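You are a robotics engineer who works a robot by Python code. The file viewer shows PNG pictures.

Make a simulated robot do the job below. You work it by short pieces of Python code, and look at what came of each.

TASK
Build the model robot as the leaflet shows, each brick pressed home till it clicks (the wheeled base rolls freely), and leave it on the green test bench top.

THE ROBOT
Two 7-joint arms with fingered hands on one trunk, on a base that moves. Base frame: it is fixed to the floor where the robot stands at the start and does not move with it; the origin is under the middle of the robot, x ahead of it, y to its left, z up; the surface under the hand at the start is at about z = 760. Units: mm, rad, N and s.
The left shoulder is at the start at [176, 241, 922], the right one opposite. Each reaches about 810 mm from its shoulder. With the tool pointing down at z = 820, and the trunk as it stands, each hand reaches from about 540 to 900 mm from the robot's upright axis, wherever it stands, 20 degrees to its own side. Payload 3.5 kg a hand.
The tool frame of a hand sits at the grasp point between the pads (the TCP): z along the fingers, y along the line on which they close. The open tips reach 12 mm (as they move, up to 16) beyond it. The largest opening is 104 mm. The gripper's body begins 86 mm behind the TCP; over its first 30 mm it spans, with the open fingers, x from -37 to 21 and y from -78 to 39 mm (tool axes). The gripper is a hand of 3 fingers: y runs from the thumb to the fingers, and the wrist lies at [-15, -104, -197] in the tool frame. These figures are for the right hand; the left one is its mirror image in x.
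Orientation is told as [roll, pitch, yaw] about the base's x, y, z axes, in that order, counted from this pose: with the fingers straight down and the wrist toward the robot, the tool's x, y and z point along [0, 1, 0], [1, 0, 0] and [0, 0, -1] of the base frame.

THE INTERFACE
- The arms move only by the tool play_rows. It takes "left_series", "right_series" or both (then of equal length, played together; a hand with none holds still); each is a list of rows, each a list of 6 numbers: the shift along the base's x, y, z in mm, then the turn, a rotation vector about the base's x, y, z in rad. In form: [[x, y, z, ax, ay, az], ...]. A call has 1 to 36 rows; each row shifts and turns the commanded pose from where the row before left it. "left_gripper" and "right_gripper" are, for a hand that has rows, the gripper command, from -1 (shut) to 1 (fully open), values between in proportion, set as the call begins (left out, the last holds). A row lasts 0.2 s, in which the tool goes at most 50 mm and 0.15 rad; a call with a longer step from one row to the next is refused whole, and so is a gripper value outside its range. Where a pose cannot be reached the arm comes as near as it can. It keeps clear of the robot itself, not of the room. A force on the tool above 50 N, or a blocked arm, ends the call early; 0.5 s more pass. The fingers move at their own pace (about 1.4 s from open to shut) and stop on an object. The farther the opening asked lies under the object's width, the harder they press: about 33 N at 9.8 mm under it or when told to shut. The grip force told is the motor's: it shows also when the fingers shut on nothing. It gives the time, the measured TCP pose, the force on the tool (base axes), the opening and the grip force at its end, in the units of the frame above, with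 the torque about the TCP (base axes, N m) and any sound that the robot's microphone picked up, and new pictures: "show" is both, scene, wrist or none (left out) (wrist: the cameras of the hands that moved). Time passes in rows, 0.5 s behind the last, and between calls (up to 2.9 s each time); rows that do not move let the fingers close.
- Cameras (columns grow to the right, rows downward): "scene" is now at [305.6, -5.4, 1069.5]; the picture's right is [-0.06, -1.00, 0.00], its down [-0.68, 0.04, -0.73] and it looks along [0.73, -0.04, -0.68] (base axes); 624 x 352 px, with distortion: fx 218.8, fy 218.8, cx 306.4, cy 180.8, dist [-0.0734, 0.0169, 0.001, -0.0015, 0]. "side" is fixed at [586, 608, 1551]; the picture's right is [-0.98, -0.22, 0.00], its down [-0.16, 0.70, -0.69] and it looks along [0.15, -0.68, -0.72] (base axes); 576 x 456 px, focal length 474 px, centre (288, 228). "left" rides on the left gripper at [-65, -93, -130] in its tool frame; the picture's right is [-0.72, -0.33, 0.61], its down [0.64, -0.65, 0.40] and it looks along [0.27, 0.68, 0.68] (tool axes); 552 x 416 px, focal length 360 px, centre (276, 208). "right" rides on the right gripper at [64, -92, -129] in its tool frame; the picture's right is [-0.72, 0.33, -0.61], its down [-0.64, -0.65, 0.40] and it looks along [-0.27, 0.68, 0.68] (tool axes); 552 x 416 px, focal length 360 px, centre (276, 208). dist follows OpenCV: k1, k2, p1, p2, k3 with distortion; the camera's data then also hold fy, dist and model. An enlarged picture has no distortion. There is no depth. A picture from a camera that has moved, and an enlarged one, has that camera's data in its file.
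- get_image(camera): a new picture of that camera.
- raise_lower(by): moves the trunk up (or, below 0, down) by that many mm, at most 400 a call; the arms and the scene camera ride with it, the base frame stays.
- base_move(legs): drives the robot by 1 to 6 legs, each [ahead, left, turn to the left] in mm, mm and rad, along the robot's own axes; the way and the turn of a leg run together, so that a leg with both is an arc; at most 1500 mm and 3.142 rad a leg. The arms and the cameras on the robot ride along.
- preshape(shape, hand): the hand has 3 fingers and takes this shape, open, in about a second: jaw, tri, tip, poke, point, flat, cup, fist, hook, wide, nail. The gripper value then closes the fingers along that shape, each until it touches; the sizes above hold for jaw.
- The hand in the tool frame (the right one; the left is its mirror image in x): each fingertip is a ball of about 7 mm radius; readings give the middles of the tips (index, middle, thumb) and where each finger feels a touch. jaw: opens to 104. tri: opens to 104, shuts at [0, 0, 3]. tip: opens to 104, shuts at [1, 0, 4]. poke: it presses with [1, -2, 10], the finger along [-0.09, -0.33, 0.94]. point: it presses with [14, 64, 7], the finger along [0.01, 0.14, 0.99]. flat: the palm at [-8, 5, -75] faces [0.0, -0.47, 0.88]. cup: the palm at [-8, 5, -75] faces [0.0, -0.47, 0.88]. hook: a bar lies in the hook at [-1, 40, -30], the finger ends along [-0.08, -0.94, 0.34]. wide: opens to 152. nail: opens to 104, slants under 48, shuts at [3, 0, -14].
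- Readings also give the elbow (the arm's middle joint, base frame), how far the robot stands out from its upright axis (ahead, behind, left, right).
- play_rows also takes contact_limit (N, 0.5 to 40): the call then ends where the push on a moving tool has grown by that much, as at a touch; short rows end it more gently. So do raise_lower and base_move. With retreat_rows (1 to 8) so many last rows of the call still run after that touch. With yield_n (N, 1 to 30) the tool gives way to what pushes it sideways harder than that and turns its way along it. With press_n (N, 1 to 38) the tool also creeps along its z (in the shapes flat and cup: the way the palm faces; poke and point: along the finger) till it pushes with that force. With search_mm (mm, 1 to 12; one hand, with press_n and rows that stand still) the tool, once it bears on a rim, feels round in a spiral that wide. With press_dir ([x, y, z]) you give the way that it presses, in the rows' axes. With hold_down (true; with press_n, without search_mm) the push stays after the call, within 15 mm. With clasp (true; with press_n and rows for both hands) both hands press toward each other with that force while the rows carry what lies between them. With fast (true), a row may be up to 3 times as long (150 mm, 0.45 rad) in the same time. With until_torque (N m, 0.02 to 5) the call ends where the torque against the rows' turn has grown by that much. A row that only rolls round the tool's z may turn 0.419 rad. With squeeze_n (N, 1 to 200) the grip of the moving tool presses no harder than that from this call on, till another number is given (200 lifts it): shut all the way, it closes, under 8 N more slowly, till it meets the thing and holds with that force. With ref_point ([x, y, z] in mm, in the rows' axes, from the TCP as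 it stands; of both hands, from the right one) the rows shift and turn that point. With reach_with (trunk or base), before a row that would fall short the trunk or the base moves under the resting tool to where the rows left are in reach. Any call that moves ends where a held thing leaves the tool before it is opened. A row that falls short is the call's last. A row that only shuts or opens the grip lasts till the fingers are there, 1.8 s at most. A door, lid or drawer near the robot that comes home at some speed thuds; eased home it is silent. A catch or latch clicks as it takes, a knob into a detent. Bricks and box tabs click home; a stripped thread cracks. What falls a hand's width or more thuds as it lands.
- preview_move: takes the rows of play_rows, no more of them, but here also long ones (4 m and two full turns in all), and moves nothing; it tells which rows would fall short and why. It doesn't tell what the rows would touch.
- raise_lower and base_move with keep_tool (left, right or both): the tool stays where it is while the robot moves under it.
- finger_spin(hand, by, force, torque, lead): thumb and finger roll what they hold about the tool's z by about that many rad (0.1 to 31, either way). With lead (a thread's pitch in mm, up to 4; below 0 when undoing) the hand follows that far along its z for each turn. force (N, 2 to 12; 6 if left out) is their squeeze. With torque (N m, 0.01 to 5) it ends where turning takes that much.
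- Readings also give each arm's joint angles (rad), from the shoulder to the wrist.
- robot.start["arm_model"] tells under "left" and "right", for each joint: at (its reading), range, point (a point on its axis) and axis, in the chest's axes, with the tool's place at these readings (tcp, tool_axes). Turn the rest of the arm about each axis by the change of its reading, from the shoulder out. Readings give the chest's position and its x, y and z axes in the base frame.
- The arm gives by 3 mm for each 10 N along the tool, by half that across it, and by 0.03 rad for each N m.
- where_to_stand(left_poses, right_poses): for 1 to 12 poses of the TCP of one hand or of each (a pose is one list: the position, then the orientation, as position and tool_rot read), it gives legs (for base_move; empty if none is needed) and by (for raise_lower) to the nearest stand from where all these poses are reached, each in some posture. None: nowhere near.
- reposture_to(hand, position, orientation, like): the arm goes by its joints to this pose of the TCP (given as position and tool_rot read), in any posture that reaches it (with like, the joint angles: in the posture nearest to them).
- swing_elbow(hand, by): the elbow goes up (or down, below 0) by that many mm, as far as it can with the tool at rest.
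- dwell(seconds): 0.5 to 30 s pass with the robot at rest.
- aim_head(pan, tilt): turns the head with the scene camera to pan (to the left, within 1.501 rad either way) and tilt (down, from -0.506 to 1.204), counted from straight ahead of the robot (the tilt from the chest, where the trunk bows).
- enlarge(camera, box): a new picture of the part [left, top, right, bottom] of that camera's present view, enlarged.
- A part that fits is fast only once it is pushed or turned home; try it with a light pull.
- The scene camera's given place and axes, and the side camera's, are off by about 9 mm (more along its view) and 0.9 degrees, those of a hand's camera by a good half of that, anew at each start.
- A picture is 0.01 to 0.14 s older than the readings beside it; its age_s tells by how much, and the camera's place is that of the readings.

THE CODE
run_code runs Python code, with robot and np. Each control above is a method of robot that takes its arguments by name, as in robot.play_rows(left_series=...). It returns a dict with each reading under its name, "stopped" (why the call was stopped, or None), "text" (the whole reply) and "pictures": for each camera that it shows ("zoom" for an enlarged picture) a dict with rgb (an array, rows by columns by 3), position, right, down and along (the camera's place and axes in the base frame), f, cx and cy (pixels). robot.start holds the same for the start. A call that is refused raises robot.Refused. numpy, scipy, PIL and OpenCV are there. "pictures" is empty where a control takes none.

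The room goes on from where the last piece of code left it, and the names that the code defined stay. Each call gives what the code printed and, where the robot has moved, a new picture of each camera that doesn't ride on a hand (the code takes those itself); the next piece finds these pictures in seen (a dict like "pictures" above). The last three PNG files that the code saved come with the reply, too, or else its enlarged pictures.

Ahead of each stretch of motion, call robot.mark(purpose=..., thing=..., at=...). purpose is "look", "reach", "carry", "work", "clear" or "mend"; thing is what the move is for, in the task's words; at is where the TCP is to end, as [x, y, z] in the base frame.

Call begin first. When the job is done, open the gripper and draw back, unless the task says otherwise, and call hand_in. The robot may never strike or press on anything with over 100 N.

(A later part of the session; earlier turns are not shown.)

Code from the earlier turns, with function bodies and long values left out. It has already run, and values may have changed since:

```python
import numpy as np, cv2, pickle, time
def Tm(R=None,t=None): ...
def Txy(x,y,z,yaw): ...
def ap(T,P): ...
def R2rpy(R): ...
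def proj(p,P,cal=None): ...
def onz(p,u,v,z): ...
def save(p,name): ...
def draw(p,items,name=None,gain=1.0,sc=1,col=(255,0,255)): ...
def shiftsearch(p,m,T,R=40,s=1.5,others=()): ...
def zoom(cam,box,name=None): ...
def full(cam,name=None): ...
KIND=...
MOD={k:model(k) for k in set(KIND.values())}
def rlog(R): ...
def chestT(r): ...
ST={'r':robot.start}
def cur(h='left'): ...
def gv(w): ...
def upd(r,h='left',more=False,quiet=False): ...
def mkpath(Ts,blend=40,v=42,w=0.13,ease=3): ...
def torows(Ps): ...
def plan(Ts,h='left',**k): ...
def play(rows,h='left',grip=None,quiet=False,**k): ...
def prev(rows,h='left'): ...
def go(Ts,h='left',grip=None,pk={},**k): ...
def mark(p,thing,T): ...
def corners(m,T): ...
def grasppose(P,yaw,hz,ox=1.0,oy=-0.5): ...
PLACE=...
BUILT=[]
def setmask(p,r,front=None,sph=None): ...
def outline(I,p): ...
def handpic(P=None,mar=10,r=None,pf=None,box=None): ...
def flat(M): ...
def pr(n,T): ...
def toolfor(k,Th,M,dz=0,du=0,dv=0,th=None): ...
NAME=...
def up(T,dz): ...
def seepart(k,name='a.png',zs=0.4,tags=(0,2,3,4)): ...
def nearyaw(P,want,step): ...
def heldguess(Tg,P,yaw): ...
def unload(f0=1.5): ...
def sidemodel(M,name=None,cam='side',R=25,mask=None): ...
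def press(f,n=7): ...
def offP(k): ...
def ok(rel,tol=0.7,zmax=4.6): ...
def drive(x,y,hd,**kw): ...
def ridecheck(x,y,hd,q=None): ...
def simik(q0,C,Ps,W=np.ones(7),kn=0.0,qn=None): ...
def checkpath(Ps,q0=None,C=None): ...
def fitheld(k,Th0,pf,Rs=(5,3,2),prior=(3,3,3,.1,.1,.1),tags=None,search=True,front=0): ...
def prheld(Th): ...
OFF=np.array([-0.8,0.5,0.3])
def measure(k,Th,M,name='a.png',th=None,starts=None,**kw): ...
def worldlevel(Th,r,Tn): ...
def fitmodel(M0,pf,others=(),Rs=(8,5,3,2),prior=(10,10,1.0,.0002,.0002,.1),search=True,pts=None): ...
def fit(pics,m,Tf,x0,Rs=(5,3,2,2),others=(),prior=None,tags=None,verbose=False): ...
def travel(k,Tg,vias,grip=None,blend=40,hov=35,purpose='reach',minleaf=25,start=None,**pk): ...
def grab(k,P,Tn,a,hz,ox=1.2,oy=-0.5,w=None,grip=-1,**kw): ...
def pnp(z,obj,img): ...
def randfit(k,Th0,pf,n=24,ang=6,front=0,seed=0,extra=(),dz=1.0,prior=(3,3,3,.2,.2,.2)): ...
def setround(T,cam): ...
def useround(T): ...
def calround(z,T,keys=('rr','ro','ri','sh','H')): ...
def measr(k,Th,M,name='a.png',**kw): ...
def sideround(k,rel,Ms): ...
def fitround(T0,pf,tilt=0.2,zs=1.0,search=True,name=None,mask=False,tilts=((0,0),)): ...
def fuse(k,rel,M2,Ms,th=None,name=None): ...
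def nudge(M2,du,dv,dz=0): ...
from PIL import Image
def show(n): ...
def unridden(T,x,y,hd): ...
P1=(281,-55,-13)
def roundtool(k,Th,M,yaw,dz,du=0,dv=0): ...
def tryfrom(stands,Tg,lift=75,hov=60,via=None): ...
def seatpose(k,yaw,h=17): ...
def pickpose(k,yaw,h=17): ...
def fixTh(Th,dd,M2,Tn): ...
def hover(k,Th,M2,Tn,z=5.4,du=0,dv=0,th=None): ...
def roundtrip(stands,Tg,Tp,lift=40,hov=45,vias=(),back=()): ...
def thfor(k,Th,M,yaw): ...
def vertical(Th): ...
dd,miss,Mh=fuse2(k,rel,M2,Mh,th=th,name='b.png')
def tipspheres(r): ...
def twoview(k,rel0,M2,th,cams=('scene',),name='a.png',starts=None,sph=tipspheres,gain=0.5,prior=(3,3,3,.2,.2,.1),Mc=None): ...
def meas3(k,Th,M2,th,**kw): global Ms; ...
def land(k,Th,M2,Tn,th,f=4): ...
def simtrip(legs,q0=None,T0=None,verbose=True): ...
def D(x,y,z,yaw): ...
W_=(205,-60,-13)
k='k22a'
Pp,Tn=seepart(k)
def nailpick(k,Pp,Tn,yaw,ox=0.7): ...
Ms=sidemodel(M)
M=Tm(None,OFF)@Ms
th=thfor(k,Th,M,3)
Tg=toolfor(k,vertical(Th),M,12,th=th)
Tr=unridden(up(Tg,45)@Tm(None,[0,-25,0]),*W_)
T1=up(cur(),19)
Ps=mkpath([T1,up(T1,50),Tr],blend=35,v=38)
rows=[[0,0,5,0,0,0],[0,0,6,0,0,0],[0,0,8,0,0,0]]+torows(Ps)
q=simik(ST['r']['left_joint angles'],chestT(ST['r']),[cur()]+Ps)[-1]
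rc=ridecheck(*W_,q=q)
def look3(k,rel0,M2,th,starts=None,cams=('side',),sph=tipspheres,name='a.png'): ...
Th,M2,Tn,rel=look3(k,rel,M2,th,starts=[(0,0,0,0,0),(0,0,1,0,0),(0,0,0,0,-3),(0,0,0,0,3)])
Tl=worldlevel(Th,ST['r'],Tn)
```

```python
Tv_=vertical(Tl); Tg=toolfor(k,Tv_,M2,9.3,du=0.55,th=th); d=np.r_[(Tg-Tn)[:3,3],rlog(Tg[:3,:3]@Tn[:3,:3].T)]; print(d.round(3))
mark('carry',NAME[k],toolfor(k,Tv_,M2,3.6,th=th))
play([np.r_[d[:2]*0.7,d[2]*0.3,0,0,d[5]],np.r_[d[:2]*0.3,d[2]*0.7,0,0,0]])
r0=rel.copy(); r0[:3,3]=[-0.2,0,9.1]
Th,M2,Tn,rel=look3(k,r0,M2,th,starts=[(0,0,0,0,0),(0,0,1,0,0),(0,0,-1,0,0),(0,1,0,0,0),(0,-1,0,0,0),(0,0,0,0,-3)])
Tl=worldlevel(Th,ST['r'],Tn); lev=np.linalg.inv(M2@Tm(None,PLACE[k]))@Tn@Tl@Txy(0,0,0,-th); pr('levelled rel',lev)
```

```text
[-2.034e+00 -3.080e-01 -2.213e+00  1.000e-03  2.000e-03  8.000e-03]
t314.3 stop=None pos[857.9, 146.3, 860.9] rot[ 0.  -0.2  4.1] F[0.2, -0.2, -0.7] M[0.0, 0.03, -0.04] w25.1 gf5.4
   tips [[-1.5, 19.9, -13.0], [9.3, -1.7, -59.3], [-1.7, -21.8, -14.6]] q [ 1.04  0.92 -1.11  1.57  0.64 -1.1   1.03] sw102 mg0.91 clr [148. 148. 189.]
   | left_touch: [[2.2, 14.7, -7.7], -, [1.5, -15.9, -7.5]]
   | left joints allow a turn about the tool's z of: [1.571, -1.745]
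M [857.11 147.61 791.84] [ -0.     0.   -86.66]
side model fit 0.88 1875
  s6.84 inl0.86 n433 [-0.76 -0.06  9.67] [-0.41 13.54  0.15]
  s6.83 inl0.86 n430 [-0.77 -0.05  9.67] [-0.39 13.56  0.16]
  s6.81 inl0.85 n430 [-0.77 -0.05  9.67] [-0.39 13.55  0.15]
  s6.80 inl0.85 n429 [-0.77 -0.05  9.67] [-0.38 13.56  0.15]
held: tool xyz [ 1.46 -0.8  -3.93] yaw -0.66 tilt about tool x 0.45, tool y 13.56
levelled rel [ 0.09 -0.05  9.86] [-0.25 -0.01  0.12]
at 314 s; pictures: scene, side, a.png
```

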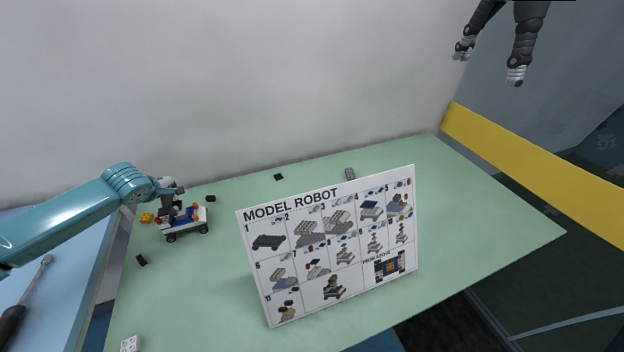

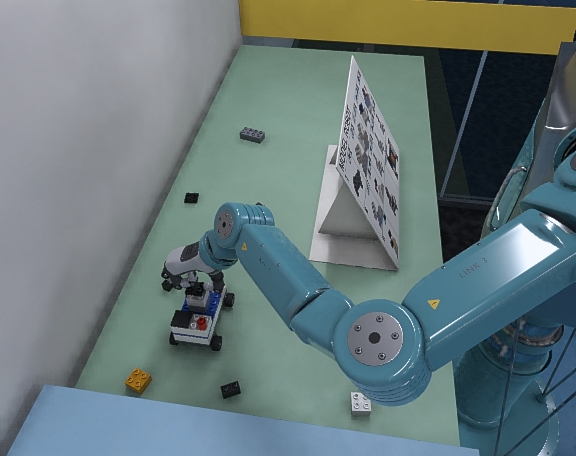

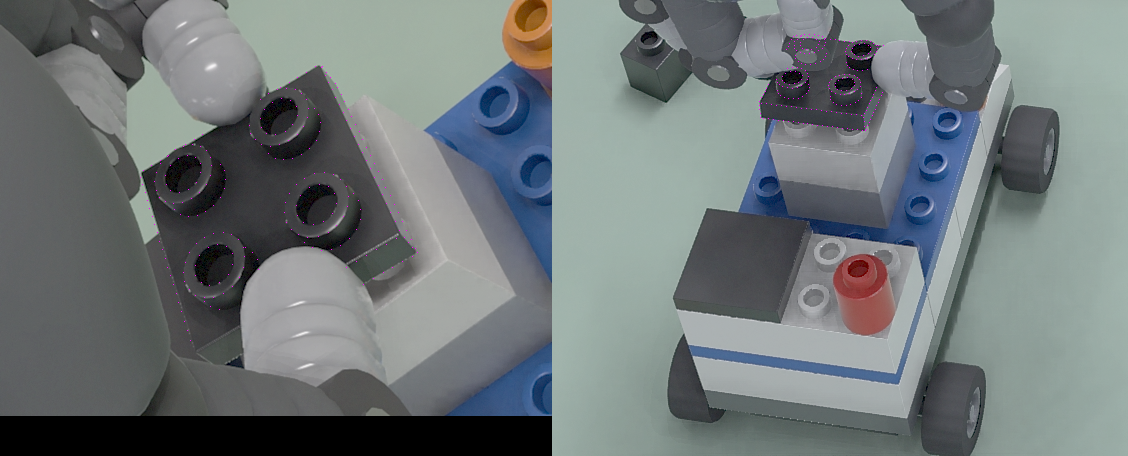

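```python
mark('work',NAME[k],toolfor(k,Tv_,M2,0,th=th))
r=play([nudge(M2,0.55,0,-1.0),nudge(M2,0,0,-1.0)]+[[0]*6]*5,press_n=3,press_dir=[0,0,-1])
Th,M2,Tn,rel=look3(k,Tm(None,[0,0,3.6]),M2,th,starts=[(u_,0,z_,0,b_) for u_ in(-1,0,1) for z_ in(0,1) for b_ in (0,5)])
```

```text
t315.9 stop=None pos[859.1, 146.9, 855.4] rot[-0.1 -0.2  4.1] F[-0.2, -0.7, 2.9] M[0.01, 0.0, 0.02] w25.2 gf5.6
   tips [[-1.5, 19.9, -13.0], [9.3, -1.7, -59.3], [-1.3, -22.1, -15.7]] q [ 1.03  0.91 -1.11  1.56  0.63 -1.09  1.04] sw102 mg0.92 clr [148. 148. 188.]
   | left_mean force: [-0.12, -0.09, 2.16]
   | left_touch: [[0.9, 14.9, -7.3], -, [0.7, -16.7, -8.0]]
   | left joints allow a turn about the tool's z of: [1.571, -1.745]
M [858.15 147.91 792.05] [ -0.     0.   -86.67]
side model fit 0.88 1768
  s7.16 inl0.90 n459 [0.14 0.04 4.23] [-0.45  6.63 -0.2 ]
  s7.16 inl0.91 n456 [0.13 0.04 4.22] [-0.46  6.68 -0.18]
  s7.16 inl0.90 n459 [0.13 0.04 4.23] [-0.46  6.68 -0.2 ]
  s7.15 inl0.90 n456 [0.13 0.04 4.22] [-0.46  6.67 -0.18]
held: tool xyz [ 1.15 -0.71 -4.1 ] yaw -1.00 tilt about tool x 0.58, tool y 6.73
at 316 s; pictures: scene, side, a.png
```

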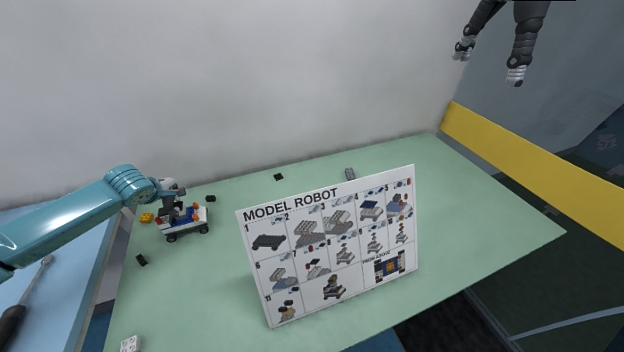

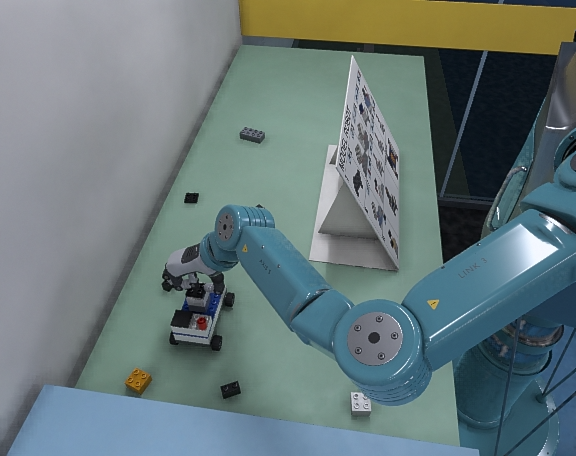

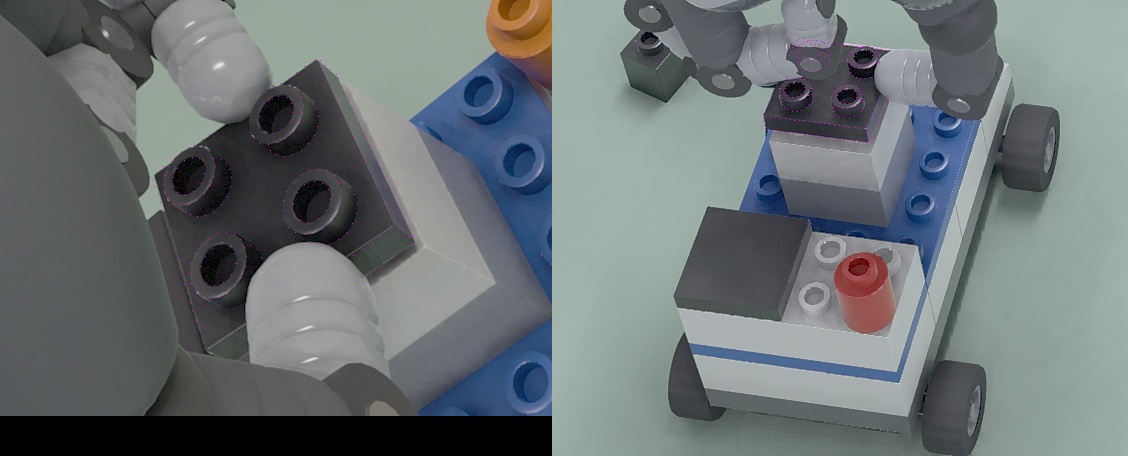

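```python
r=play([[0]*6]*4,press_n=7,press_dir=[0,0,-1],squeeze_n=7)
Th,M2,Tn,rel=look3(k,Tm(None,[0,0,3.0]),M2,th,starts=[(0,0,z_,0,b_) for z_ in(-1,0,1) for b_ in (0,3,6)])
tilt=np.degrees(np.arccos(rel[2,2]))
if abs(rel[0,3])<0.6 and abs(rel[1,3])<0.6 and rel[2,3]<3.7 and tilt<4:
    r=play([[0]*6]*7,press_n=16,press_dir=[0,0,-1],squeeze_n=11)
    Th,M2,Tn,rel=look3(k,Tm(None,[0,0,0]),M2,th,starts=[(0,0,z_,0,b_) for z_ in(0,1,2) for b_ in (0,3)])
```

```text
t316.9 stop=None pos[859.0, 146.0, 854.0] rot[-0.1 -0.3  4.1] F[-1.2, 0.4, 7.3] M[0.0, 0.02, 0.02] w25.6 gf7.1
   tips [[-2.5, 20.6, -14.1], [9.3, -1.7, -59.3], [-1.3, -22.1, -15.7]] q [ 1.03  0.91 -1.11  1.55  0.63 -1.08  1.04] sw102 mg0.92 clr [150. 148. 186.]
   | left_mean force: [-0.07, 0.27, 4.83]
   | left_touch: [[0.9, 14.2, -8.3], -, [1.6, -17.5, -8.4]]
   | left joints allow a turn about the tool's z of: [1.571, -1.745]
M [857.   146.79 791.85] [ -0.     0.   -86.69]
side model fit 0.88 1751
  s7.36 inl0.91 n454 [0.09 0.17 2.78] [ 1.65  5.48 -0.16]
  s7.35 inl0.90 n454 [0.09 0.17 2.77] [ 1.65  5.5  -0.16]
  s7.34 inl0.90 n453 [0.09 0.17 2.77] [ 1.64  5.5  -0.16]
  s7.34 inl0.90 n453 [0.09 0.17 2.77] [ 1.65  5.51 -0.15]
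held: tool xyz [ 1.19 -1.03 -4.15] yaw -1.01 tilt about tool x -1.44, tool y 5.58
at 317 s; pictures: scene, side, a.png
```

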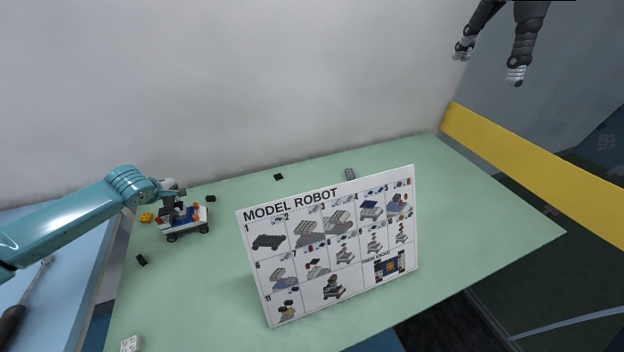

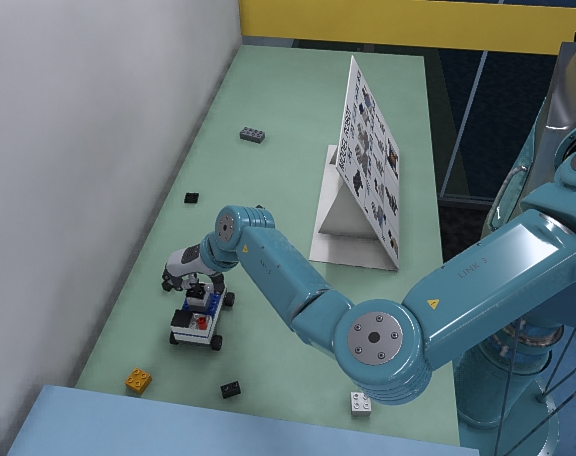

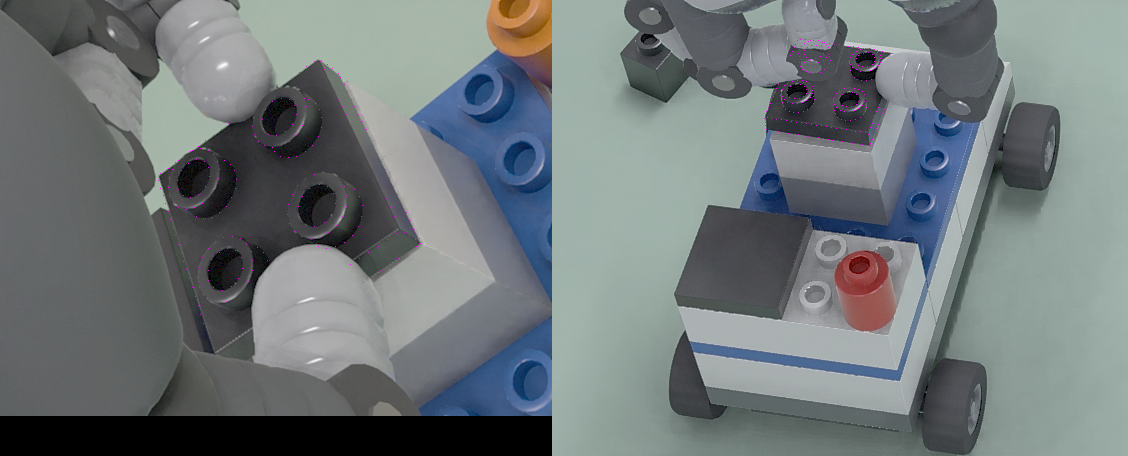

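```python
r=play([[0]*6]*7,press_n=16,press_dir=[0,0,-1],squeeze_n=11)
Th,M2,Tn,rel=look3(k,Tm(None,[0,0,0]),M2,th,starts=[(0,0,z_,0,b_) for z_ in(0,1,2) for b_ in (0,3)])
```

```text
t318.7 stop=None pos[859.0, 145.7, 847.8] rot[-0.2 -0.5  4.1] F[-1.9, -0.7, 11.9] M[-0.01, 0.07, 0.02] w27.3 gf10.8
   tips [[-3.1, 20.5, -14.1], [9.3, -1.7, -59.3], [-1.8, -21.5, -14.6]] q [ 1.01  0.9  -1.11  1.54  0.62 -1.07  1.04] sw102 mg0.94 clr [152. 146. 185.]
   | left_mean force: [-2.25, -0.2, 11.27]
   | left_touch: [[-1.1, 14.9, -11.1], -, [0.9, -15.8, -9.8]]
   | left joints allow a turn about the tool's z of: [1.571, -1.745]
   | heard: click
M [858.11 145.58 791.44] [ -0.     0.   -86.72]
side model fit 0.88 1627
  s7.22 inl0.90 n445 [0.06 0.1  0.3 ] [-0.42  0.53 -0.04]
  s7.22 inl0.90 n444 [0.06 0.09 0.31] [-0.48  0.49 -0.05]
  s7.20 inl0.90 n443 [0.06 0.09 0.31] [-0.46  0.5  -0.06]
  s7.19 inl0.90 n442 [0.06 0.09 0.31] [-0.48  0.49 -0.07]
held: tool xyz [ 0.37 -0.89 -7.56] yaw -0.88 tilt about tool x 0.95, tool y 0.80
at 319 s; pictures: scene, side, a.png
```

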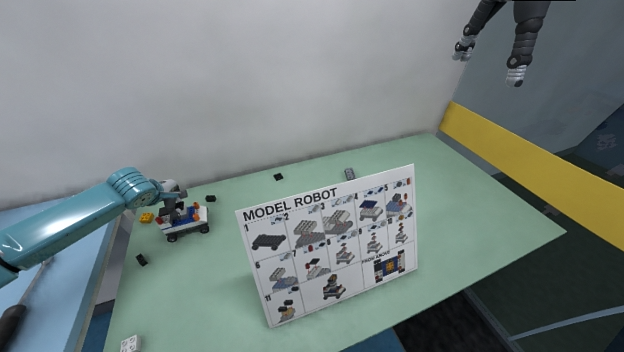

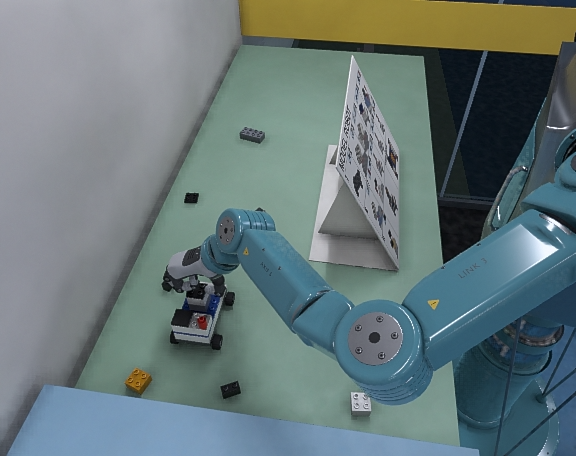

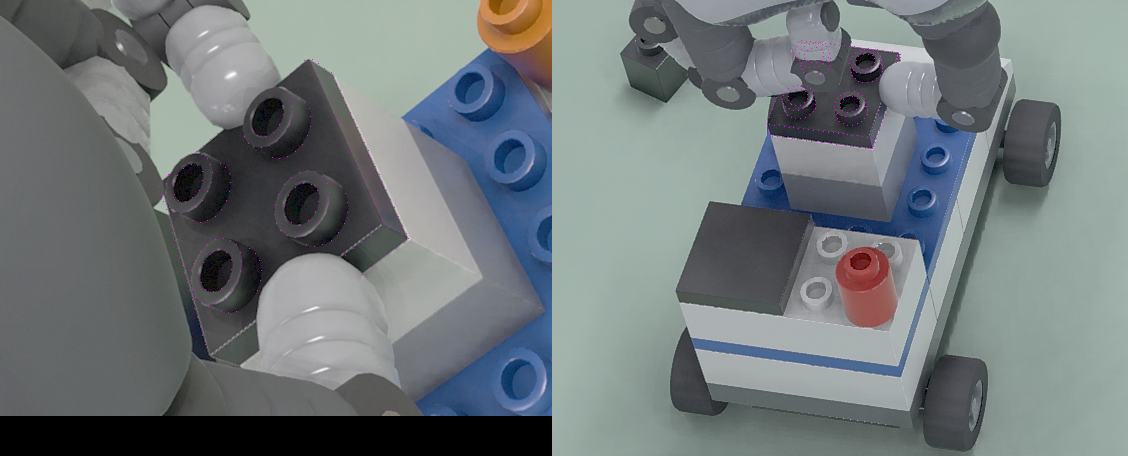

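```python
BUILT.append('k22a'); M=flat(M2)
pf=full('scene'); Image.fromarray(pf['rgb'][170:352,0:240]).resize((960,728),Image.LANCZOS).save('a.png')
for uv in [(47,258),(20,305),(5,330),(116,190),(90,270),(70,345)]: print(uv,onz(pf,*uv,850).round(0))
k='w22b'; P=offP(k); a=nearyaw(P,-80,np.pi/2); Tg=grasppose(P,a,16.5,1.5)
simtrip([[45,D(700,165,880,-60),up(Tg,85),Tg],[45,D(680,185,880,-60),up(seatpose('w22b',3),45),seatpose('w22b',3)]])
```

```text
(47, 258) [781. 468. 850.]
(20, 305) [666. 461. 850.]
(5, 330) [619. 457. 850.]
(116, 190) [1006.  369.  850.]
(90, 270) [713. 342. 850.]
(70, 345) [551. 318. 850.]
   arm to [542. 251. 776.] min leaf 139 wall 146 blue 6 joint margin 0.38; end [246.5, 460.8, 6.2, 0.5, 46.8] maxdq 0.27
   arm to [858. 146. 879.] min leaf 143 wall 146 blue 6 joint margin 0.44; end [146.9, 146.3, 196.6, 0.9, 101.0] maxdq 0.29
   q [ 1.09  0.94 -1.13  1.59  0.69 -1.12  1.01]
at 319 s; pictures: a.png
```

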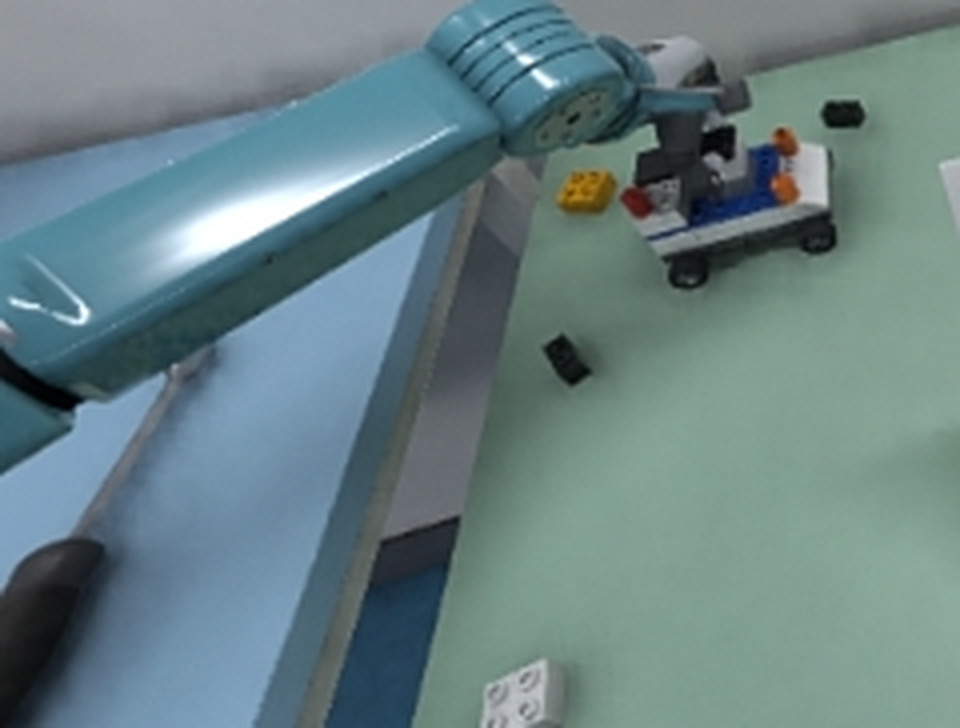

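```python
mark('clear',NAME['k22a'],up(cur(),45)); unload()
play([[0,0,0.5,0,0,0],[0,0,1.0,0,0,0]],grip=gv(39),squeeze_n=200,quiet=True)
go([up(cur(),42)],v=24)
mark('reach',NAME[k],Tg); upd(robot.preshape(shape='jaw',hand='left'),quiet=True)
r=travel(k,Tg,[D(700,175,885,-55),up(Tg,85)],grip=gv(47),hov=38)
Pp,Tn=seepart(k); z=zoom('scene',[0,230,208,347],'b.png')
```

```text
t319.3 stop=None pos[859.0, 147.5, 848.4] rot[-0.1 -0.2  4.2] F[-1.0, -0.2, 3.6] M[-0.01, 0.08, 0.06] w26.5 gf11.1
   tips [[-3.1, 20.5, -14.1], [9.3, -1.7, -59.3], [-1.8, -21.5, -14.6]] q [ 1.02  0.91 -1.11  1.54  0.62 -1.08  1.04] sw102 mg0.93 clr [152. 146. 184.]
   | left_touch: [[-0.2, 15.1, -11.0], -, [0.7, -16.1, -10.7]]
   | left joints allow a turn about the tool's z of: [1.571, -1.745]
t322.3 stop=None pos[858.3, 145.1, 889.8] rot[-0.1 -0.1  4.1] F[0.0, 0.5, 0.5] M[0.01, 0.03, 0.0] w39.5 gf0.0
   tips [[-1.6, 27.1, -12.8], [8.7, -3.4, -47.3], [-1.1, -27.8, -15.1]] q [ 1.07  0.94 -1.07  1.62  0.68 -1.17  1.01] sw103 mg0.83 clr [145. 147. 201.]
   | left joints allow a turn about the tool's z of: [1.745, -1.92]
min leaf 139 wall 153 blue 15 joint margin 0.37; end [245.6, 461.4, 15.3, 0.5, 49.9] maxdq 0.30
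t327.0 stop=None pos[542.3, 251.1, 815.8] rot[  0.1   0.  -79.5] F[0.2, 0.0, -0.5] M[-0.02, 0.0, 0.0] w46.6 gf0.2
   tips [[-6.0, 31.3, 4.3], [11.3, 30.8, 3.2], [-0.8, -31.8, 2.7]] q [ 0.85  1.74 -1.61  2.05  2.29 -0.44 -1.61] sw50 mg0.46 clr [246. 461.  15.]
   | left joints allow a turn about the tool's z of: [3.142, -1.396]
w22b seen [543.7 249.6 759.1] d [-0.1 -1.7 -0. ] dyaw 0.0 {'n': 203, 'nvis': 233, 'med': 0.4, 'inl': 0.88}
at 327 s; pictures: scene, side, a.png, b.png
```

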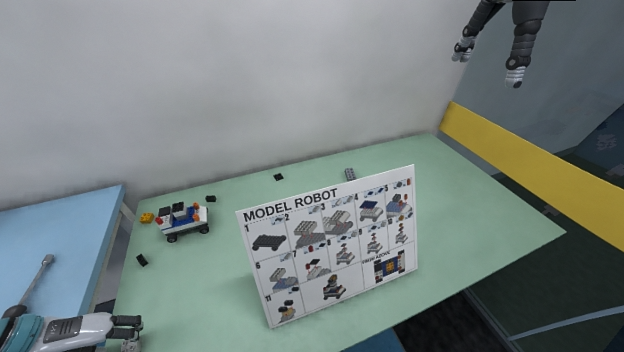

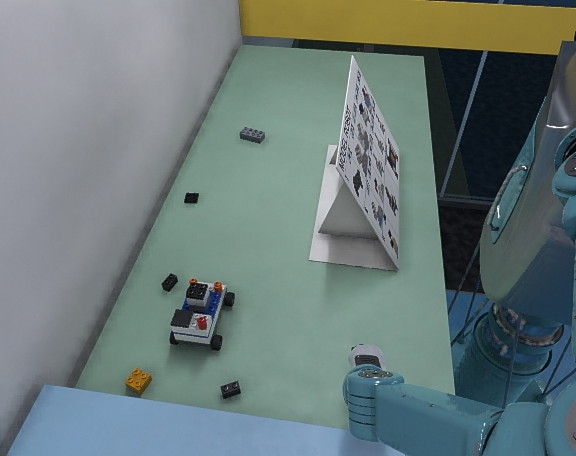

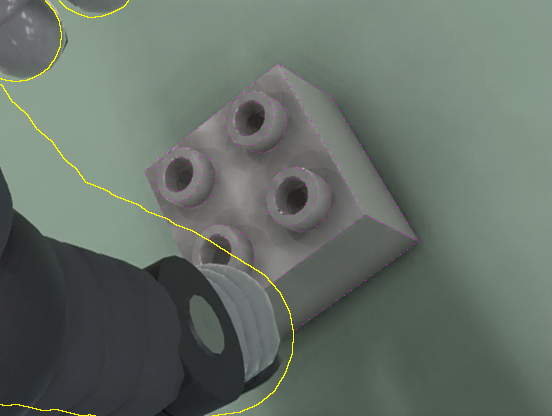

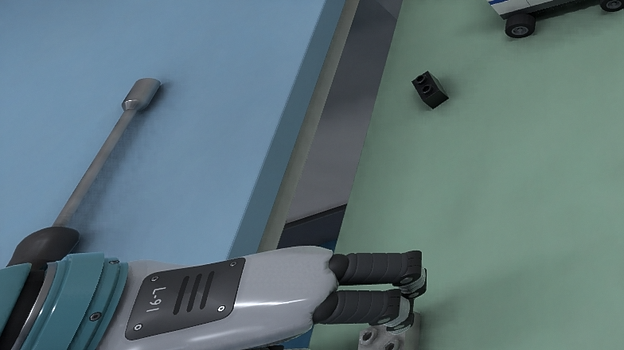

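```python
Ms=sidemodel(M); M=Tm(None,OFF)@Ms
a=nearyaw(Pp,-80,np.pi/2); Tg=grasppose(Pp,a,17.0,1.5,-0.5); mark('reach',NAME[k],Tg)
r=play(torows(mkpath([Tn,Tg],v=16,ease=2)),contact_limit=6)
if r['stopped'] is None:
    play([[0]*6],grip=-1,squeeze_n=12); Th=heldguess(Tg,Pp,a)
    pf=handpic(); Th,z1,i1=fitheld(k,Th,pf); prheld(Th); print(i1); save(outline(draw(z1,[(MOD['22'],pf['tool']@Th)],gain=0.7),z1),'a.png')
    th=thfor(k,Th,M,3); Tg=toolfor(k,Th,M,11,th=th); print(np.degrees(R2rpy(Tg[:3,:3])))
    Ps=plan([up(cur(),45),D(670,185,880,-60),up(Tg,35),Tg],blend=35); print(checkpath(Ps),prev(torows(Ps)))
```

```text
side M [859.76 147.17 791.3 ] [  0.     0.   -86.65]
{'n': 2376, 'nvis': 2535, 'med': 0.46, 'inl': 0.86}
t329.0 stop=None pos[540.9, 249.4, 775.4] rot[  0.1   0.  -79.5] F[0.1, 0.8, 0.2] M[-0.02, 0.02, 0.01] w46.6 gf0.1
   tips [[-6.0, 31.3, 4.3], [11.3, 30.8, 3.2], [-0.8, -31.8, 2.7]] q [ 0.83  1.63 -1.68  1.95  2.38 -0.37 -1.75] sw47 mg0.48 clr [244. 462.   9.]
   | left joints allow a turn about the tool's z of: [3.491, -1.571]
t330.3 stop=None pos[540.9, 249.7, 775.8] rot[  0.1   0.1 -79.5] F[0.2, 0.1, -0.1] M[-0.04, 0.05, 0.02] w26.2 gf11.7
   tips [[-5.8, 17.6, 4.1], [11.0, 18.8, 4.4], [1.0, -24.1, 2.5]] q [ 0.83  1.63 -1.68  1.95  2.38 -0.37 -1.74] sw47 mg0.48 clr [244. 462.   9.]
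   | left_mean force: [-0.15, -0.06, 0.05]
   | left_touch: [[-6.6, 13.8, 4.0], [11.1, 13.6, 3.5], [0.2, -17.8, 2.6]]
   | left joints allow a turn about the tool's z of: [3.491, -1.571]
held: tool xyz [ 2.11 -3.54 15.67] yaw -0.16 tilt about tool x 0.32, tool y -0.09
{'n': 145, 'nvis': 173, 'med': 0.3472787086875854, 'inl': 0.8827586206896552}
[ 0.08516183 -0.31910196  3.50949929]
min leaf 142 wall 143 blue 9 joint margin 0.43; end [147.4, 142.9, 201.7, 0.9, 101.0] maxdq 0.30 every row is in reach
at 330 s; pictures: scene, side, a.png
```

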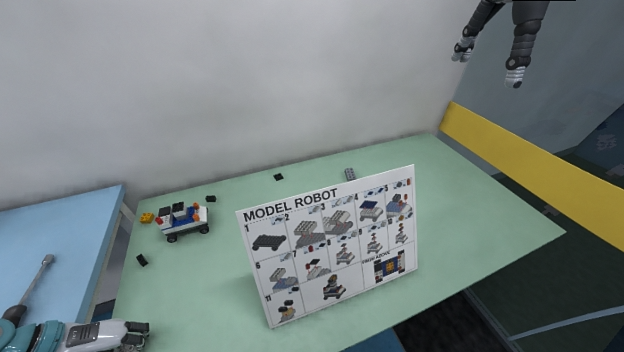

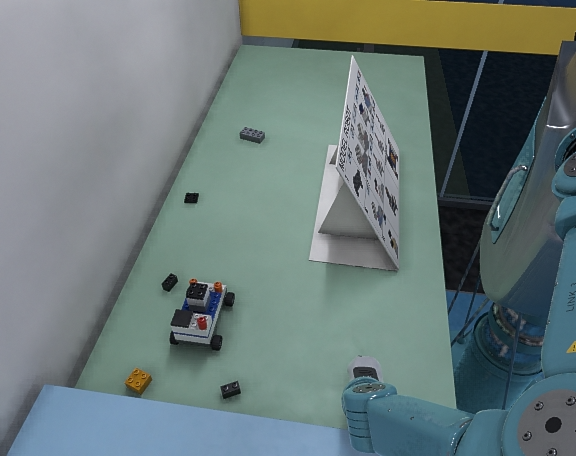

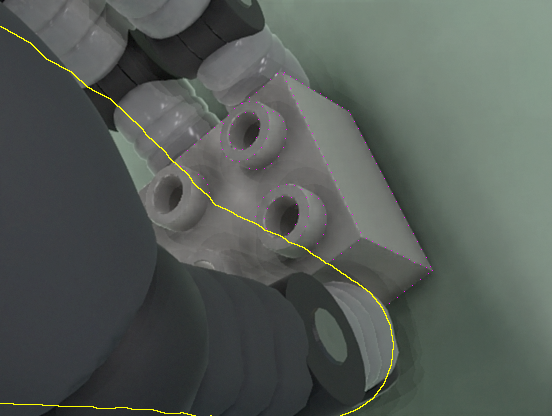

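```python
mark('carry',NAME[k],toolfor(k,Th,M,0,th=th)); r=play(torows(Ps))
Th,M2,Tn,rel=meas3(k,Th,M,th)
if r['stopped'] is None and np.linalg.norm(rel[:2,3])<7 and 6.5<rel[2,3]<16:
    hover(k,Th,M2,Tn,6.4,th=th); Th,M2,Tn,rel=meas3(k,Th,M2,th)
```

```text
t334.2 stop=None pos[863.4, 146.0, 887.2] rot[-0.1 -0.4  3.6] F[0.0, 0.7, 0.1] M[-0.02, 0.0, -0.01] w25.4 gf12.2
   tips [[-5.8, 17.6, 4.1], [11.7, 19.2, 4.3], [0.2, -22.7, 2.5]] q [ 1.12  0.94 -1.14  1.59  0.7  -1.13  1.02] sw101 mg0.88 clr [149. 142. 201.]
   | left_touch: [[-5.7, 14.2, 4.6], [12.2, 14.1, 3.6], [-0.6, -17.4, 3.3]]
   | left joints allow a turn about the tool's z of: [1.571, -1.745]
held: tool xyz [ 1.98 -2.65 15.1 ] yaw 0.06 tilt about tool x 0.84, tool y -0.11
M [857.81 146.73 792.02] [ -0.     0.   -86.51]
fits {'n': 162, 'nvis': 168, 'med': 0.37, 'inl': 0.93} {'n': 2227, 'nvis': 2414, 'med': 0.43, 'inl': 0.87}
part rel. seat (u,v,z) [-0.64  3.22  9.87] [-0.38 -0.21  0.15]
fused: depth change -0.28 miss 0.16 -> [-0.53  3.07 10.08] side fits 0.85 0.95 261
t335.2 stop=None pos[858.5, 144.7, 882.1] rot[ 0.3 -0.6  3.6] F[0.5, 0.7, 0.0] M[0.01, 0.0, -0.01] w25.4 gf11.6
   tips [[-5.8, 17.6, 4.1], [11.7, 19.2, 4.3], [0.2, -22.7, 2.5]] q [ 1.1   0.95 -1.14  1.61  0.68 -1.14  1.03] sw101 mg0.87 clr [145. 146. 199.]
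   | left_touch: [[-5.5, 14.1, 3.9], [12.0, 13.5, 4.1], [0.1, -18.2, 2.1]]
   | left joints allow a turn about the tool's z of: [1.745, -1.92]
held: tool xyz [ 1.88 -2.71 15.03] yaw -0.07 tilt about tool x 0.81, tool y -0.29
M [857.84 146.52 791.49] [  0.     0.   -86.59]
fits {'n': 159, 'nvis': 169, 'med': 0.33, 'inl': 0.91} {'n': 2226, 'nvis': 2385, 'med': 0.46, 'inl': 0.87}
part rel. seat (u,v,z) [-0.66 -0.98  6.21] [-0.22  0.09  0.08]
fused: depth change 0.05 miss 0.08 -> [-0.68 -0.95  6.18] side fits 0.85 0.94 297
at 335 s; pictures: scene, side, a.png
```

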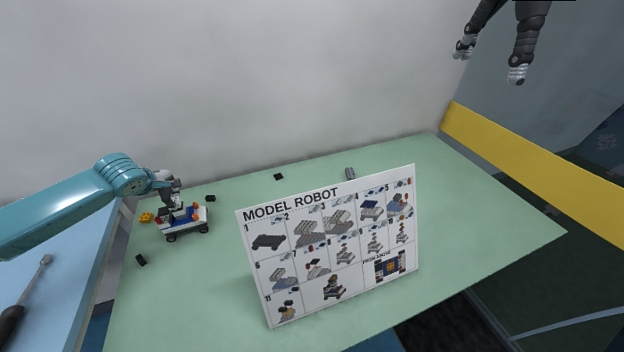

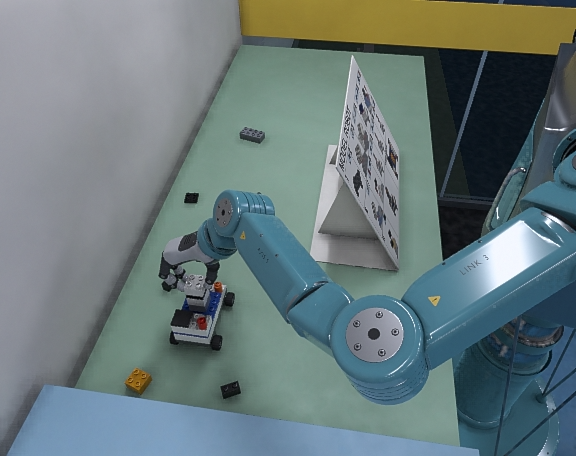

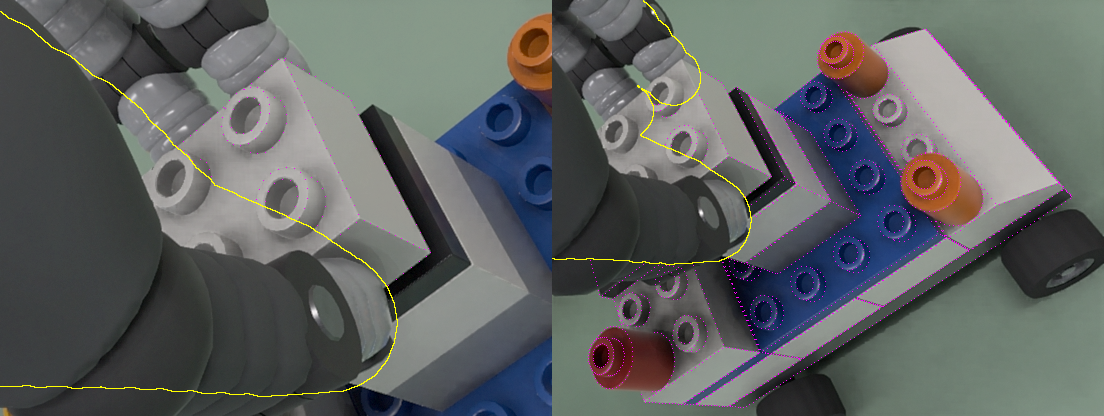

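```python
mark('work',NAME[k],toolfor(k,Th,M2,0,th=th))
play([nudge(M2,0.6,0.75,-0.6)],quiet=True); press(4,4); Th,M2,Tn,rel=meas3(k,Th,M2,th)
if ok(rel,0.55,3.95):
    r=press(18,8); Th,M2,Tn,rel=meas3(k,Tm(None,[0,0,-3])@Th,M2,th,starts=[(0,0,0),(1.5,0,0),(-1.5,0,0),(0,3,0),(0,-3,0)])
```

```text
t336.7 stop=None pos[861.0, 144.5, 879.3] rot[ 0.3 -0.7  3.4] F[-0.5, 0.0, 4.1] M[-0.02, 0.03, 0.01] w25.4 gf12.5
   tips [[-5.8, 17.6, 4.1], [11.7, 19.2, 4.3], [0.2, -22.7, 2.5]] q [ 1.1   0.94 -1.14  1.6   0.67 -1.13  1.03] sw101 mg0.88 clr [146. 145. 199.]
   | left_mean force: [-0.22, -0.17, 1.9]
   | left_touch: [[-5.9, 14.3, 3.7], [11.7, 13.3, 3.8], [-0.2, -17.7, 2.7]]
   | left joints allow a turn about the tool's z of: [1.745, -1.745]
held: tool xyz [ 2.   -2.84 14.65] yaw -0.37 tilt about tool x 0.98, tool y 0.09
M [858.52 146.98 792.17] [  0.     0.   -86.68]
fits {'n': 159, 'nvis': 168, 'med': 0.27, 'inl': 0.92} {'n': 2223, 'nvis': 2386, 'med': 0.46, 'inl': 0.86}
part rel. seat (u,v,z) [0.33 0.02 3.5 ] [-0.25  0.42 -0.25]
fused: depth change 0.07 miss 0.13 -> [0.3  0.06 3.45] side fits 0.86 0.95 309
t338.7 stop=None pos[861.1, 142.6, 871.8] rot[-0.1 -1.1  3.3] F[-2.5, -0.1, 13.6] M[-0.01, 0.09, 0.0] w26.5 gf12.3
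   tips [[-6.0, 17.1, 3.9], [10.8, 17.9, 3.2], [-0.4, -24.2, 3.5]] q [ 1.08  0.93 -1.14  1.58  0.65 -1.1   1.04] sw101 mg0.91 clr [146. 144. 197.]
   | left_mean force: [-1.51, -0.24, 11.99]
   | left_touch: [[-6.0, 12.9, 3.9], [10.8, 12.5, 1.8], [0.3, -19.2, 2.8]]
   | left joints allow a turn about the tool's z of: [1.571, -1.745]
   | heard: click
held: tool xyz [ 2.4  -3.37  9.94] yaw -0.35 tilt about tool x 1.81, tool y 0.14
M [858.06 144.96 792.15] [  0.     0.   -86.71]
fits {'n': 81, 'nvis': 87, 'med': 0.27, 'inl': 0.94} {'n': 2110, 'nvis': 2295, 'med': 0.43, 'inl': 0.88}
part rel. seat (u,v,z) [-0.03  0.49 -0.43] [-0.64  0.08 -0.29]
fused: depth change -0.87 miss 0.11 -> [ 0.31 -0.    0.21] side fits 0.86 0.93 306
at 339 s; pictures: scene, side, a.png
```

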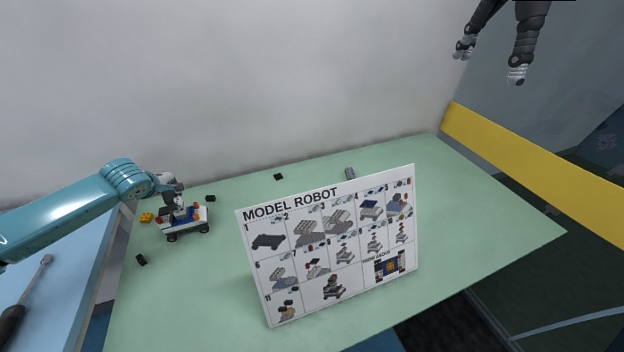

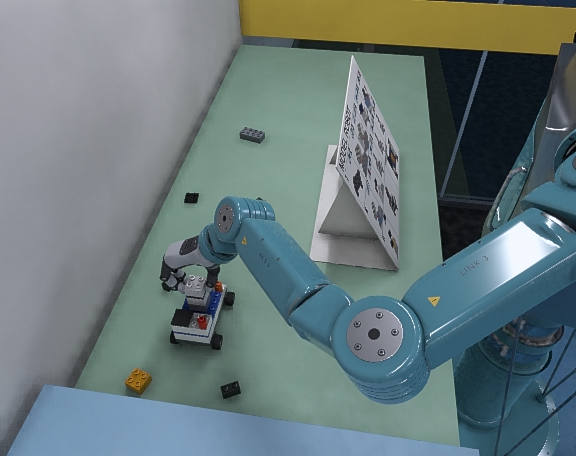

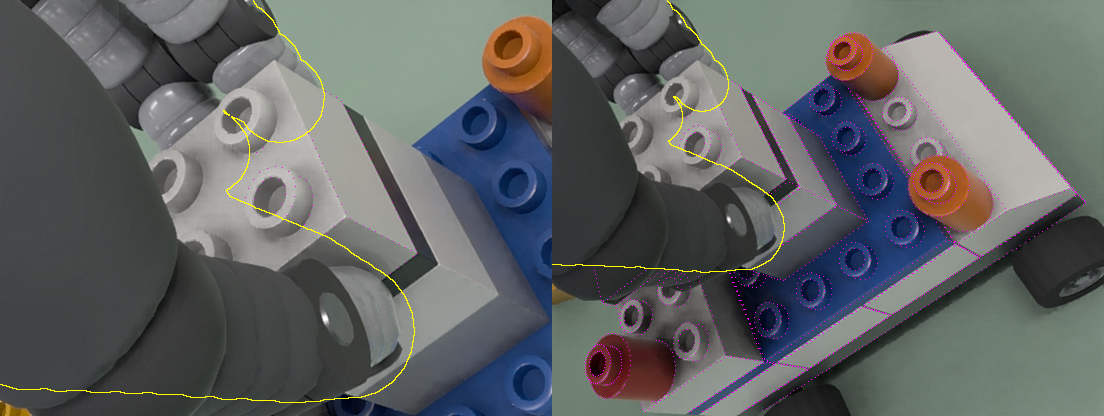

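```python
BUILT.append('w22b'); M=flat(M2)
k='k22b'; P=offP(k); Tp=seatpose(k,3,0)
for yw in (11,-79):
    a=nearyaw(P,yw,np.pi/2); Tg=grasppose(P,a,-4,1.7)
    for A_ in [(297,-122,-35),(297,-130,-42),(297,-80,-38)]:
        print(yw,A_); simtrip([[55,(D(930,-140,920,-40 if yw<0 else -10),A_)],A_,[up(Tg,80),Tg],[60,(up(Tp,45)@Tm(None,[0,-25,0]),P1)],P1,[Tp]])
```

```text
11 (297, -122, -35)
   arm to [803. 158. 920.] min leaf 122 wall 144 blue 199 joint margin 0.61; end [121.5, 200.8, 198.9, 0.6, 99.6] maxdq 0.11
   drive (297, -122, -35) clr [102.  92. 199.] TCP [ 930. -140.  920.]
   arm to [1008. -182.  755.] min leaf 50 wall 17 blue 277 joint margin 0.63; end [50.2, 17.0, 323.4, 0.9, 105.2] maxdq 0.23
   arm to [ 883. -145.  926.] min leaf 56 wall 17 blue 271 joint margin 0.42; end [98.2, 140.3, 272.1, 0.4, 97.7] maxdq 0.23
   drive (281, -55, -13) clr [ 98. 139. 220.] TCP [833. 144. 926.]
   arm to [858. 145. 881.] min leaf 135 wall 145 blue 198 joint margin 0.46; end [147.0, 145.4, 198.1, 0.6, 97.1] maxdq 0.08
   q [ 1.01  1.08 -1.15  1.93  0.62 -1.22  1.21]
11 (297, -130, -42)
   arm to [768. 236. 920.] min leaf 145 wall 144 blue 139 joint margin 0.49; end [174.3, 231.9, 138.8, 0.5, 90.7] maxdq 0.11
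   drive (297, -130, -42) clr [111.  92. 139.] TCP [ 930. -140.  920.]
   arm to [1008. -182.  755.] min leaf 62 wall 17 blue 301 joint margin 0.54; end [62.5, 17.0, 320.7, 0.9, 97.8] maxdq 0.21
   arm to [ 876. -224.  926.] min leaf 68 wall 17 blue 307 joint margin 0.42; end [84.9, 154.2, 310.9, 0.4, 97.5] maxdq 0.16
   drive (281, -55, -13) clr [ 85. 142. 220.] TCP [833. 144. 926.]
   arm to [858. 145. 881.] min leaf 135 wall 145 blue 198 joint margin 0.46; end [147.0, 145.4, 198.1, 0.6, 96.9] maxdq 0.08
   q [ 1.02  1.08 -1.16  1.93  0.62 -1.22  1.21]
11 (297, -80, -38)
   arm to [808. 150. 920.] min leaf 118 wall 144 blue 202 joint margin 0.59; end [118.1, 196.4, 203.7, 0.6, 101.1] maxdq 0.12
   drive (297, -80, -38) clr [106.  92. 204.] TCP [ 930. -140.  920.]
   arm to [1008. -182.  755.] min leaf 60 wall 17 blue 271 joint margin 0.59; end [60.3, 17.0, 321.1, 0.9, 106.2] maxdq 0.24
   arm to [ 881. -133.  926.] min leaf 67 wall 17 blue 262 joint margin 0.42; end [95.8, 142.2, 264.1, 0.4, 97.7] maxdq 0.25
   drive (281, -55, -13) clr [ 96. 138. 220.] TCP [833. 144. 926.]
   arm to [858. 145. 881.] min leaf 135 wall 145 blue 198 joint margin 0.46; end [147.0, 145.4, 198.1, 0.6, 97.1] maxdq 0.08
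   q [ 1.01  1.08 -1.15  1.93  0.62 -1.22  1.21]
-79 (297, -122, -35)
   arm to [803. 158. 920.] min leaf 143 wall 144 blue 193 joint margin 0.67; end [154.0, 201.5, 192.6, 0.7, 95.0] maxdq 0.10
   drive (297, -122, -35) clr [104.  99. 193.] TCP [ 930. -140.  920.]
   arm to [1006. -181.  755.] min leaf 51 wall 25 blue 276 joint margin -0.05; end [51.0, 29.6, 396.3, -0.1, -64.6] maxdq 0.45
   arm to [ 883. -145.  926.] min leaf 61 wall 31 blue 400 joint margin -1.75; end [92.8, 146.2, 405.9, -1.8, -51.9] maxdq 0.24
   drive (281, -55, -13) clr [ 93. 145. 222.] TCP [833. 144. 926.]
   arm to [858. 145. 881.] min leaf 130 wall 151 blue 200 joint margin -1.71; end [141.5, 150.9, 200.2, -1.6, -52.2] maxdq 0.08
   q [ 1.84 -0.36 -0.8  -1.56  2.29 -0.57 -1.51]
-79 (297, -130, -42)
   arm to [768. 236. 920.] min leaf 145 wall 144 blue 140 joint margin 0.56; end [212.4, 230.3, 139.8, 0.6, 85.1] maxdq 0.14
   drive (297, -130, -42) clr [110. 100. 140.] TCP [ 930. -140.  920.]
   arm to [1006. -181.  755.] min leaf 69 wall 25 blue 302 joint margin 0.60; end [68.9, 24.7, 323.6, 0.7, 97.7] maxdq 0.31
   arm to [ 876. -224.  926.] min leaf 76 wall 25 blue 305 joint margin 0.42; end [84.9, 154.2, 313.5, 0.4, 96.7] maxdq 0.40
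   drive (281, -55, -13) clr [ 85. 142. 220.] TCP [833. 144. 926.]
   arm to [858. 145. 881.] min leaf 135 wall 145 blue 198 joint margin 0.46; end [147.0, 145.4, 198.1, 0.6, 95.9] maxdq 0.08
   q [ 1.04  1.09 -1.19  1.93  0.62 -1.21  1.23]
-79 (297, -80, -38)
   arm to [808. 150. 920.] min leaf 140 wall 144 blue 201 joint margin 0.68; end [144.0, 196.1, 200.8, 0.7, 96.3] maxdq 0.10
   drive (297, -80, -38) clr [106.  99. 201.] TCP [ 930. -140.  920.]
   arm to [1006. -181.  755.] min leaf 57 wall 25 blue 268 joint margin -0.03; end [57.4, 29.0, 381.0, -0.0, -64.2] maxdq 0.43
   arm to [ 881. -133.  926.] min leaf 64 wall 30 blue 387 joint margin -1.75; end [91.0, 147.4, 387.0, -1.7, -51.2] maxdq 0.24
   drive (281, -55, -13) clr [ 91. 143. 222.] TCP [833. 144. 926.]
   arm to [858. 145. 881.] min leaf 130 wall 150 blue 200 joint margin -1.71; end [142.1, 150.3, 199.9, -1.6, -51.5] maxdq 0.08
   q [ 1.85 -0.35 -0.79 -1.55  2.29 -0.56 -1.52]
at 339 s; pictures: none, as the robot has not moved
```

```python
A_=(297,-100,-37)
mark('clear',NAME['w22b'],up(cur(),55)); unload(); play([[0]*6]*1,grip=gv(46),squeeze_n=200,quiet=True)
a=nearyaw(P,11,np.pi/2); Tg=grasppose(P,a,-1.0,1.7,-1)
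Tr=unridden(D(935,-145,930,-10),*A_); Ps=plan([up(cur(),55),Tr],blend=25,v=32); print(Tr[:3,3],checkpath(Ps),prev(torows(Ps)))
mark('reach',NAME[k],Tg); play(torows(Ps))
upd(robot.preshape(shape='nail',hand='left'),quiet=True)
print(ridecheck(*A_)); drive(*A_)
Tv=up(Tg,95); Tv[0,3]-=22
r=travel(k,Tg,[Tv],grip=gv(42),hov=32)
Pp,Tn=seepart(k)
```

```text
t339.5 stop=None pos[862.3, 143.4, 871.3] rot[ 0.1 -0.9  3.4] F[0.0, -0.9, 4.1] M[-0.01, 0.0, 0.04] w26.1 gf12.4
   tips [[-6.0, 17.1, 3.9], [10.8, 17.9, 3.2], [-0.4, -24.2, 3.5]] q [ 1.08  0.93 -1.14  1.59  0.66 -1.11  1.04] sw101 mg0.90 clr [147. 144. 195.]
   | left_touch: [[-6.1, 13.1, 3.7], [11.2, 12.8, 4.3], [-0.6, -19.0, 2.8]]
   | left joints allow a turn about the tool's z of: [1.745, -1.745]
[810.13704239 155.71757592 930.        ] min leaf 124 wall 145 blue 198 joint margin 0.59; end [123.9, 196.1, 206.1, 0.6, 101.0] maxdq 0.12 every row is in reach
t342.5 stop=None pos[807.9, 154.9, 929.6] rot[-0.1 -0.2 13.9] F[-0.1, 0.4, 0.0] M[0.04, 0.0, -0.01] w45.3 gf0.1
   tips [[-6.3, 30.5, 4.1], [11.2, 29.5, 3.3], [0.0, -31.0, 3.8]] q [ 1.09  1.05 -1.07  1.9   0.67 -1.42  1.27] sw102 mg0.59 clr [123. 197. 206.]
   | left joints allow a turn about the tool's z of: [2.793, -2.443]
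[109.  89. 205.]
leg [98.  2.] -0.415
t345.3 stop=None pos[936.1, -150.8, 929.0] rot[  0.1  -0.2 -10.4] F[-0.1, -0.4, -0.2] M[-0.03, -0.01, 0.02] w98.6 gf0.1
   tips [[-0.1, 59.2, 1.5], [8.8, -4.3, -46.7], [0.1, -60.3, 1.1]] q [ 1.09  1.05 -1.07  1.9   0.67 -1.42  1.27] sw102 mg0.59 clr [147.  90. 278.]
   | t: 345.3
   | trunk travel left (down, up): [-301.0, 453.0]
   | robot x, y, heading: [295.2, -103.4, -0.654]
   | stands out: [598.0, 240.0, 563.0, 513.0]
   | chest position: [332.2, -131.0, 1207.4]
   | chest axes: [[0.7858, -0.6055, -0.1262], [0.6104, 0.7921, -0.0001], [0.1, -0.077, 0.992]]
   | head pan, tilt: [-0.058, 0.745]
min leaf 73 wall 19 blue 278 joint margin 0.55; end [72.8, 19.3, 312.1, 0.8, 106.1] maxdq 0.16
t347.2 stop=None pos[1006.7, -182.5, 790.1] rot[ 0.1  0.1 11.5] F[-0.6, 0.1, 0.0] M[0.02, -0.03, 0.0] w42.4 gf0.1
   tips [[-1.1, 28.6, -13.4], [9.7, -3.2, -47.1], [-1.6, -29.2, -15.0]] q [ 1.04  0.64 -1.15  1.16  0.44 -1.26  1.49] sw106 mg0.75 clr [ 73.  20. 311.]
   | left joints allow a turn about the tool's z of: [1.047, -0.698]
k22b seen [1007.5 -178.4  759.1] d [-0.7  2.   0. ] dyaw 0.1 {'n': 190, 'nvis': 201, 'med': 0.28, 'inl': 0.93}
at 347 s; pictures: scene, side, a.png
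```

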